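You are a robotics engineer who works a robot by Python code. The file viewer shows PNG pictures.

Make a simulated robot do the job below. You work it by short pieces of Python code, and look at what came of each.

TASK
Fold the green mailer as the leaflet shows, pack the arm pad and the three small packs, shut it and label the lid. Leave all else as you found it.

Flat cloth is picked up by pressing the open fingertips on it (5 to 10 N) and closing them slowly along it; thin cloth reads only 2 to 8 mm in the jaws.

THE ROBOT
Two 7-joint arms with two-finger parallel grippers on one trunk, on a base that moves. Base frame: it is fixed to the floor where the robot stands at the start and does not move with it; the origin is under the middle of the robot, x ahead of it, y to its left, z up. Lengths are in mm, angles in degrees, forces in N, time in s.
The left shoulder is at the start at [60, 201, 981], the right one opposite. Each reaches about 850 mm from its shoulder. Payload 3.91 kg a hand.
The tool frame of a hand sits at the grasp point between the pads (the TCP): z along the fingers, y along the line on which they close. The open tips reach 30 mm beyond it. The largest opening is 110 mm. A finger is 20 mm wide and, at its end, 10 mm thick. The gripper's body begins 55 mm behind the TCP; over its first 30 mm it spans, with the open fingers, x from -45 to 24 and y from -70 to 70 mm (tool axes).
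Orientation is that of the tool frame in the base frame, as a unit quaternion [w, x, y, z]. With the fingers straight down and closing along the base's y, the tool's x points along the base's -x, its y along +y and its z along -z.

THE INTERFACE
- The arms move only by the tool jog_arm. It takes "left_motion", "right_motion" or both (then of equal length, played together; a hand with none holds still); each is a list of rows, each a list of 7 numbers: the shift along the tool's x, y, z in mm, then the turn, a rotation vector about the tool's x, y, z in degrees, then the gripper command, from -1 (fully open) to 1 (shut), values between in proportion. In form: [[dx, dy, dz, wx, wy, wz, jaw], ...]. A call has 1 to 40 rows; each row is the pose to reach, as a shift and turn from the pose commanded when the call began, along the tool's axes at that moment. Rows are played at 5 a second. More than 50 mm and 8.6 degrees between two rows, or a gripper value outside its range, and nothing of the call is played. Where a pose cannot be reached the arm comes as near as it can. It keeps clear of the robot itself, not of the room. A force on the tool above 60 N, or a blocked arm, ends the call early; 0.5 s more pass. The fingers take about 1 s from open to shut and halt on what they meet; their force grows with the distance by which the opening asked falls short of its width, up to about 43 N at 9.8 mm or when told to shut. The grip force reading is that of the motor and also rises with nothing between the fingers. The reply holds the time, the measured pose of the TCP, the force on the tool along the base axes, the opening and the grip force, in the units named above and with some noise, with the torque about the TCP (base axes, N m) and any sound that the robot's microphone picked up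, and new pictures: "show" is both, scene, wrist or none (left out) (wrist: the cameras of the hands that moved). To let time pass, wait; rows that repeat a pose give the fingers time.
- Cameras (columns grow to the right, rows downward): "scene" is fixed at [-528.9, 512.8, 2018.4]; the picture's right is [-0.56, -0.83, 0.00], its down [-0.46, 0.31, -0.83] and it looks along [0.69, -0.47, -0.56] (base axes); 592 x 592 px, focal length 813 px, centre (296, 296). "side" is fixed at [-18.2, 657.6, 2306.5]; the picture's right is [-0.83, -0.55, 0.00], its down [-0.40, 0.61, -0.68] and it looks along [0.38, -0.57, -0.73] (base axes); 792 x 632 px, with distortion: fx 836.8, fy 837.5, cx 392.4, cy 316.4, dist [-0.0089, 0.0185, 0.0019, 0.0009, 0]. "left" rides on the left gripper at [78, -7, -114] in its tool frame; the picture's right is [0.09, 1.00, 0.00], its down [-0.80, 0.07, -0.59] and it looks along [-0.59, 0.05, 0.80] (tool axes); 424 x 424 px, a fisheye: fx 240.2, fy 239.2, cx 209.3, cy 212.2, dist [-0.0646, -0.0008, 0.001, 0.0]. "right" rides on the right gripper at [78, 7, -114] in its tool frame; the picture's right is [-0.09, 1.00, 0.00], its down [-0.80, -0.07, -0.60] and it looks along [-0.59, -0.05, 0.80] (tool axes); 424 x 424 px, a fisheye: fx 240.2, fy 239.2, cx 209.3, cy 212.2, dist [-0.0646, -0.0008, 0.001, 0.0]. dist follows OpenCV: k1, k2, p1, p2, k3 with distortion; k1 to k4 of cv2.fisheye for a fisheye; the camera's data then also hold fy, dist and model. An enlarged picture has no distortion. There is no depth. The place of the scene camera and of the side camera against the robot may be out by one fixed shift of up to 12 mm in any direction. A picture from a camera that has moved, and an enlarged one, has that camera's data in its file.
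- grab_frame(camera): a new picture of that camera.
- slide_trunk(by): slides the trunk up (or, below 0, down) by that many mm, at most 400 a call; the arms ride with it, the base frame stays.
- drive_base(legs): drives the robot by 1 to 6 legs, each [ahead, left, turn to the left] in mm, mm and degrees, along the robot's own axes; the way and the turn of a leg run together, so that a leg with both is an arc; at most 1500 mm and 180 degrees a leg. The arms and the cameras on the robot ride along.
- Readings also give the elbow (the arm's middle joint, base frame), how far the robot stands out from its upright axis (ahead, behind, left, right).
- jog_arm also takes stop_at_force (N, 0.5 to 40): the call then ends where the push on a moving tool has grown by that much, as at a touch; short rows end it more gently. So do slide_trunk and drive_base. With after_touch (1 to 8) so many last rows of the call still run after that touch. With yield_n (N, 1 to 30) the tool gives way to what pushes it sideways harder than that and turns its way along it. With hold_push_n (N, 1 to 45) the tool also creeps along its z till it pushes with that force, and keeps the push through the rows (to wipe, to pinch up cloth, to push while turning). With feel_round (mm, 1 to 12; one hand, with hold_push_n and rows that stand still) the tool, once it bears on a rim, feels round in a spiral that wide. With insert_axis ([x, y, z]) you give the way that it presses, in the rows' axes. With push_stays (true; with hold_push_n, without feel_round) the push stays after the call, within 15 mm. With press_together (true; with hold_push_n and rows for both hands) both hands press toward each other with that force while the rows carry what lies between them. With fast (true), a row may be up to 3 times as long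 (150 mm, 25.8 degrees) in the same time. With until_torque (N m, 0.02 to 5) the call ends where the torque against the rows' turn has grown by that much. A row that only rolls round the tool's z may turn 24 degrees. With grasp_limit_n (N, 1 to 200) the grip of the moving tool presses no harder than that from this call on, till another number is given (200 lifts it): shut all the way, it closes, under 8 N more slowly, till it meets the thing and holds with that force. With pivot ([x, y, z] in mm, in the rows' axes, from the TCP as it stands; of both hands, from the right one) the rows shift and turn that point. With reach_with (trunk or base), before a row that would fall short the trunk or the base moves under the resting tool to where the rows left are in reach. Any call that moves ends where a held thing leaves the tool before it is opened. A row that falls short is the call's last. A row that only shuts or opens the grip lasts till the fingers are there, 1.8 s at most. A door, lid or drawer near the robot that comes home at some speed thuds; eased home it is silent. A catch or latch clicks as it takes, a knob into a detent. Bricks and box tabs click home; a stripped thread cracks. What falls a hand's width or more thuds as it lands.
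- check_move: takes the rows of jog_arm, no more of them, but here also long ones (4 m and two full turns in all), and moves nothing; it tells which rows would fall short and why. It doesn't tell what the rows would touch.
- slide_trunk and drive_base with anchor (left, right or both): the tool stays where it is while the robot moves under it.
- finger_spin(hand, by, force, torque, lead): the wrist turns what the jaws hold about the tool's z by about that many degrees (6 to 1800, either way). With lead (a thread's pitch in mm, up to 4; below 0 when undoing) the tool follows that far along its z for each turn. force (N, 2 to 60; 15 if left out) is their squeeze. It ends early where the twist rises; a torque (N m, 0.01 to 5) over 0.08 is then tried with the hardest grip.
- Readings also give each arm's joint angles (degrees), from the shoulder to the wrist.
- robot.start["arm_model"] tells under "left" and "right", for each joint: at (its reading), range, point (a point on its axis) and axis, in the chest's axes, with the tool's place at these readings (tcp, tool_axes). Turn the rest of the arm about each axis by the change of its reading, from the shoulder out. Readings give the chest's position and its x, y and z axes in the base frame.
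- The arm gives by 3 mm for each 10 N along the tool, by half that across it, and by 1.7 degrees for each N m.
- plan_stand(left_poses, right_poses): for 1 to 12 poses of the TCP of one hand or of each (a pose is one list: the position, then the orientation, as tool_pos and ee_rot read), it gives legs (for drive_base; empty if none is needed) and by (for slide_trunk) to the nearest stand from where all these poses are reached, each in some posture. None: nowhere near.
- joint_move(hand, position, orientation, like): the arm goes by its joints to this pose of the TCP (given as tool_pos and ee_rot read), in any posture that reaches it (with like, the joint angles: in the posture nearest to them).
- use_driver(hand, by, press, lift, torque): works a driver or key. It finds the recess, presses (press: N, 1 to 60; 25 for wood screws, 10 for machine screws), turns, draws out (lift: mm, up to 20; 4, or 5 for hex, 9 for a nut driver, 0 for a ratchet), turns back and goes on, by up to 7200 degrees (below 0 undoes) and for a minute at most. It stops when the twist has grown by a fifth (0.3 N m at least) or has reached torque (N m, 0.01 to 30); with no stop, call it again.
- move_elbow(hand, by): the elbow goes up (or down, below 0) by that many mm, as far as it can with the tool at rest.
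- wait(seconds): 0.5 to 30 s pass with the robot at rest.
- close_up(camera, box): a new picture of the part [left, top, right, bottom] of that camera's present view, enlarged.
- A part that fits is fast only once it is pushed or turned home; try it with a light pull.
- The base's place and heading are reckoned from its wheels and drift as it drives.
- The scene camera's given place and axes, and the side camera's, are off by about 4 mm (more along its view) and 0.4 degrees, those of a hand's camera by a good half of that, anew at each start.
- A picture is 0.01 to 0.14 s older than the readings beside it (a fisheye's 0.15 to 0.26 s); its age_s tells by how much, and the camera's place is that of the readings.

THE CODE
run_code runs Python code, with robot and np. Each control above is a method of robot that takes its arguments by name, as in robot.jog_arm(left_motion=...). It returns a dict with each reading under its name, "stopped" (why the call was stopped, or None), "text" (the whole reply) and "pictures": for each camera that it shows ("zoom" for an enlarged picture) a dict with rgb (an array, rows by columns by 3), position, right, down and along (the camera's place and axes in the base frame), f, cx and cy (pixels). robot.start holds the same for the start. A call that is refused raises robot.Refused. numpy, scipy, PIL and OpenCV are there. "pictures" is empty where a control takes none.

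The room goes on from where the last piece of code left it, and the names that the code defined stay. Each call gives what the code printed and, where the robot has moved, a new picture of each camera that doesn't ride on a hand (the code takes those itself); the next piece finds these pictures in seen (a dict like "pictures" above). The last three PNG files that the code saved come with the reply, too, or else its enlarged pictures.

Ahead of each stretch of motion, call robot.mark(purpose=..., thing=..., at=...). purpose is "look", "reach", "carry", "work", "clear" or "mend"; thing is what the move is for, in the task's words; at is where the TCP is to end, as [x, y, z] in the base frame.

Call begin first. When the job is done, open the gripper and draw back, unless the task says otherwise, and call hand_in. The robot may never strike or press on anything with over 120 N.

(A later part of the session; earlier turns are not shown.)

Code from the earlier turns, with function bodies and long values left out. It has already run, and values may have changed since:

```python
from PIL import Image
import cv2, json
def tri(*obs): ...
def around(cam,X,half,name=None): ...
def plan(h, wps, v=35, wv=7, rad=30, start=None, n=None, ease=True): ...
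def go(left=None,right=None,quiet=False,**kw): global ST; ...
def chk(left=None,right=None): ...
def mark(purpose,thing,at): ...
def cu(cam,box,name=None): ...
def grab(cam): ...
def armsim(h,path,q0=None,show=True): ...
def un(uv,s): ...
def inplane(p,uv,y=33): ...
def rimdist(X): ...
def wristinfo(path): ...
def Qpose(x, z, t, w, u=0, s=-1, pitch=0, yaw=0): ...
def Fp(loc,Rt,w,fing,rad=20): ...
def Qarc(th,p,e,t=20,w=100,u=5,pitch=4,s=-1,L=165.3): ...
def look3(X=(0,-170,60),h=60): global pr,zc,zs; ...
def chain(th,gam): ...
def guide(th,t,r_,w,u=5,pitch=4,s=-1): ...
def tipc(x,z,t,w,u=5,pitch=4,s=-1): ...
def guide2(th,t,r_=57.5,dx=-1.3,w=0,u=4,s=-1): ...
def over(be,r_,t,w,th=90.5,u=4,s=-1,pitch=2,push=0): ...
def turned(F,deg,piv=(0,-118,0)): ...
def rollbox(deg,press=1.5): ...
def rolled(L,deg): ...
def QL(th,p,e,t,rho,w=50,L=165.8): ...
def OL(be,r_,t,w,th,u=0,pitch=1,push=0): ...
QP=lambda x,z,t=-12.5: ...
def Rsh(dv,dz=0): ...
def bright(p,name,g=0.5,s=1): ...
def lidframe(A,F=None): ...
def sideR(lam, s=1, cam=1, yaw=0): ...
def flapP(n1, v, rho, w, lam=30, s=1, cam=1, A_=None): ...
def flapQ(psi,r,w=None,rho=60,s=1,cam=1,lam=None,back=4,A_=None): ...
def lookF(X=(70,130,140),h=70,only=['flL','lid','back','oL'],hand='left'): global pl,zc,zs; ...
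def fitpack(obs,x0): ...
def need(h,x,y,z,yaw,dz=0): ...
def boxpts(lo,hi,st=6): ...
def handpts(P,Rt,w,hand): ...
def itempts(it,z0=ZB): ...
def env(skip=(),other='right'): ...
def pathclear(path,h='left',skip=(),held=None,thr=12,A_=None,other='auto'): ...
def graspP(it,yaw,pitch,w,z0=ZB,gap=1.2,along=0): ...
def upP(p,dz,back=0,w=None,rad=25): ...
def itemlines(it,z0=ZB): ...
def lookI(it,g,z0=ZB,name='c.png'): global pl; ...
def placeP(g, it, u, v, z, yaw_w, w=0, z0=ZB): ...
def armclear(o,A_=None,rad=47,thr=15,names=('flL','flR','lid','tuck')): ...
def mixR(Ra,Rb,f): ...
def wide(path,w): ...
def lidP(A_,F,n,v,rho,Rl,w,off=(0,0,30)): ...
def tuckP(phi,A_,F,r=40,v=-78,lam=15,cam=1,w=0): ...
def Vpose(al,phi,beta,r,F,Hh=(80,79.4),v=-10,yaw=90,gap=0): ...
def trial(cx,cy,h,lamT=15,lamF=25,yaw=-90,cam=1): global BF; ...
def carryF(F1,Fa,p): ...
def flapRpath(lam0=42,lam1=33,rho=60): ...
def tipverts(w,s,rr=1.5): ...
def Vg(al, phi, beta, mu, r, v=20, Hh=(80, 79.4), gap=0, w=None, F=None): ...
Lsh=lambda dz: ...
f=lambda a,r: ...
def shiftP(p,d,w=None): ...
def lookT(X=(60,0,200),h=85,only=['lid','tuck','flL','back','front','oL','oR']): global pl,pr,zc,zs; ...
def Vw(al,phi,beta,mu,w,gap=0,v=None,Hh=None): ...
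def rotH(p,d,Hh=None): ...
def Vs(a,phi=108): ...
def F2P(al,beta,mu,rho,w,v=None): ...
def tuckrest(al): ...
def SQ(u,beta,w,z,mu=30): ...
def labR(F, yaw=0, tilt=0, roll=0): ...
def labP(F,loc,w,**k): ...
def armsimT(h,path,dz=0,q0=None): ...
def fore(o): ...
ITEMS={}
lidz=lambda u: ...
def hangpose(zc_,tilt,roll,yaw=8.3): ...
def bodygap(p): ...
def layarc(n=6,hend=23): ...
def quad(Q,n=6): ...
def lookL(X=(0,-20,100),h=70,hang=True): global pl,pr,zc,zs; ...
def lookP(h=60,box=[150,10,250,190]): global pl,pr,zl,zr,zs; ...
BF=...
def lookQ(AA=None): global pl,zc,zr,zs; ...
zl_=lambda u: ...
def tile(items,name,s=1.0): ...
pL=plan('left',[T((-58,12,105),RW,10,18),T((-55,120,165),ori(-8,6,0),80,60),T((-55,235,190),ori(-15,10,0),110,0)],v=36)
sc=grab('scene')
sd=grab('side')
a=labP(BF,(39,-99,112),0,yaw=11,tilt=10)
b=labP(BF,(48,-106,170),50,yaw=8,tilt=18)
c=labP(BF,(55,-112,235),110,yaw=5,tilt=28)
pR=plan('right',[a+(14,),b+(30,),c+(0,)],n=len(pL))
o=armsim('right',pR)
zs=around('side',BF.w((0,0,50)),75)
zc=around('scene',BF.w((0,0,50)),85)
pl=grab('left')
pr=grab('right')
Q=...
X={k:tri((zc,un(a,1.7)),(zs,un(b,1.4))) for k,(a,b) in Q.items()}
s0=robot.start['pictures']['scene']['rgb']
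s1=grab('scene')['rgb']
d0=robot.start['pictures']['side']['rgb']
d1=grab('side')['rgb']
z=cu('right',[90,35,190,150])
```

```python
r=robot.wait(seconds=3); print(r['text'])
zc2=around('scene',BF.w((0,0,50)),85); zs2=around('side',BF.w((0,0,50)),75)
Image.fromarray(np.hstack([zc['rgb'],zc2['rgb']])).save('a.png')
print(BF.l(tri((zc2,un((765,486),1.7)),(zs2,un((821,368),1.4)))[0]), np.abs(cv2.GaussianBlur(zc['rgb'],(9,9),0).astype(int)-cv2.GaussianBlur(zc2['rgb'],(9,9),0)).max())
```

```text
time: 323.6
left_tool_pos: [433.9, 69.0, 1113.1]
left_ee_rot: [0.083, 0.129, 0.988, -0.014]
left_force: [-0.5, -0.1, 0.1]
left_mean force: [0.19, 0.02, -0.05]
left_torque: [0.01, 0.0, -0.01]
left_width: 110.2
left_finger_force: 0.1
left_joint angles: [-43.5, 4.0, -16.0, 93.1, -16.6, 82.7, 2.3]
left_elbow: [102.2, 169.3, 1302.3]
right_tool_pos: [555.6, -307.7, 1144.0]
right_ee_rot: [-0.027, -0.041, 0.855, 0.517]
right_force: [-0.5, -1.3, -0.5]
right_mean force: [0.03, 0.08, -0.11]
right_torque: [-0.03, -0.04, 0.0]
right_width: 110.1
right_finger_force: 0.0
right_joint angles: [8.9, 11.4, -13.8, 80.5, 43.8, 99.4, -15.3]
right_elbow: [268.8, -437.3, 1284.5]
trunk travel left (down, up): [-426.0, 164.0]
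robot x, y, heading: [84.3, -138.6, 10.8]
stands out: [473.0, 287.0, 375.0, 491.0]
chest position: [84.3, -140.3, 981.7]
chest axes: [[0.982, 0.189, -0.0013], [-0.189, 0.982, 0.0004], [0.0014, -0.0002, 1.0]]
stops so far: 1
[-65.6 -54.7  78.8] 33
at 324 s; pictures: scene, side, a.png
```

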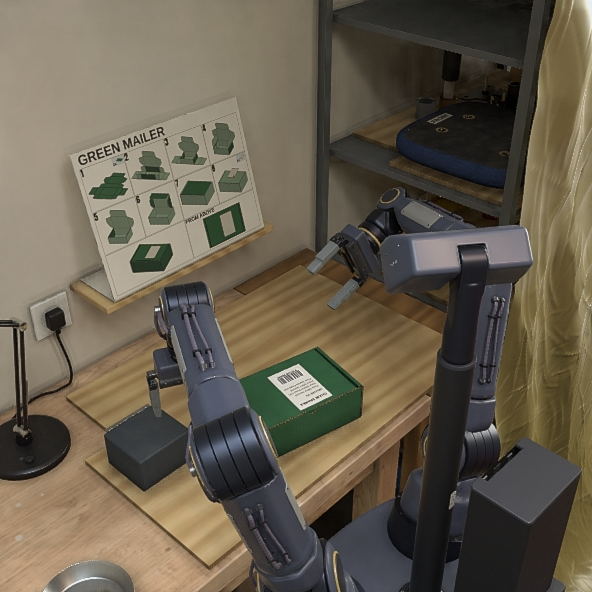

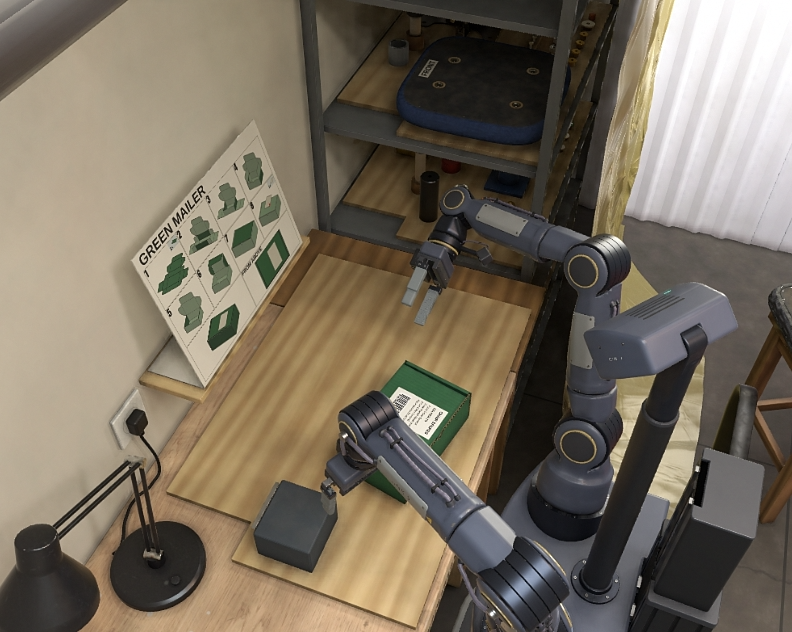

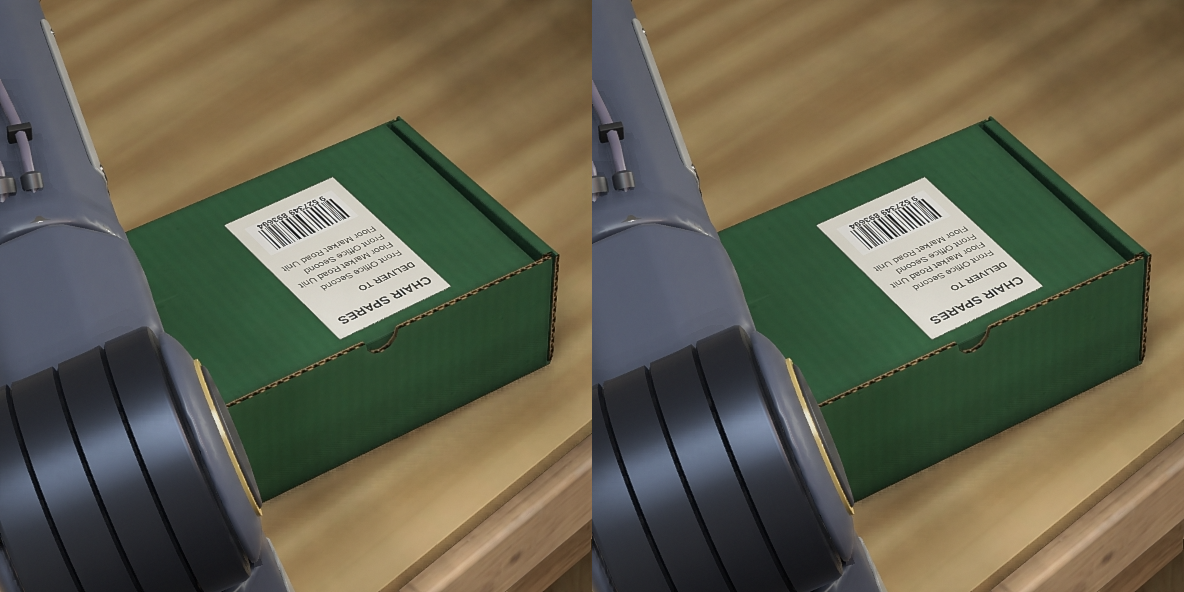

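Request:
hand_in()

```text
Handed in.
```

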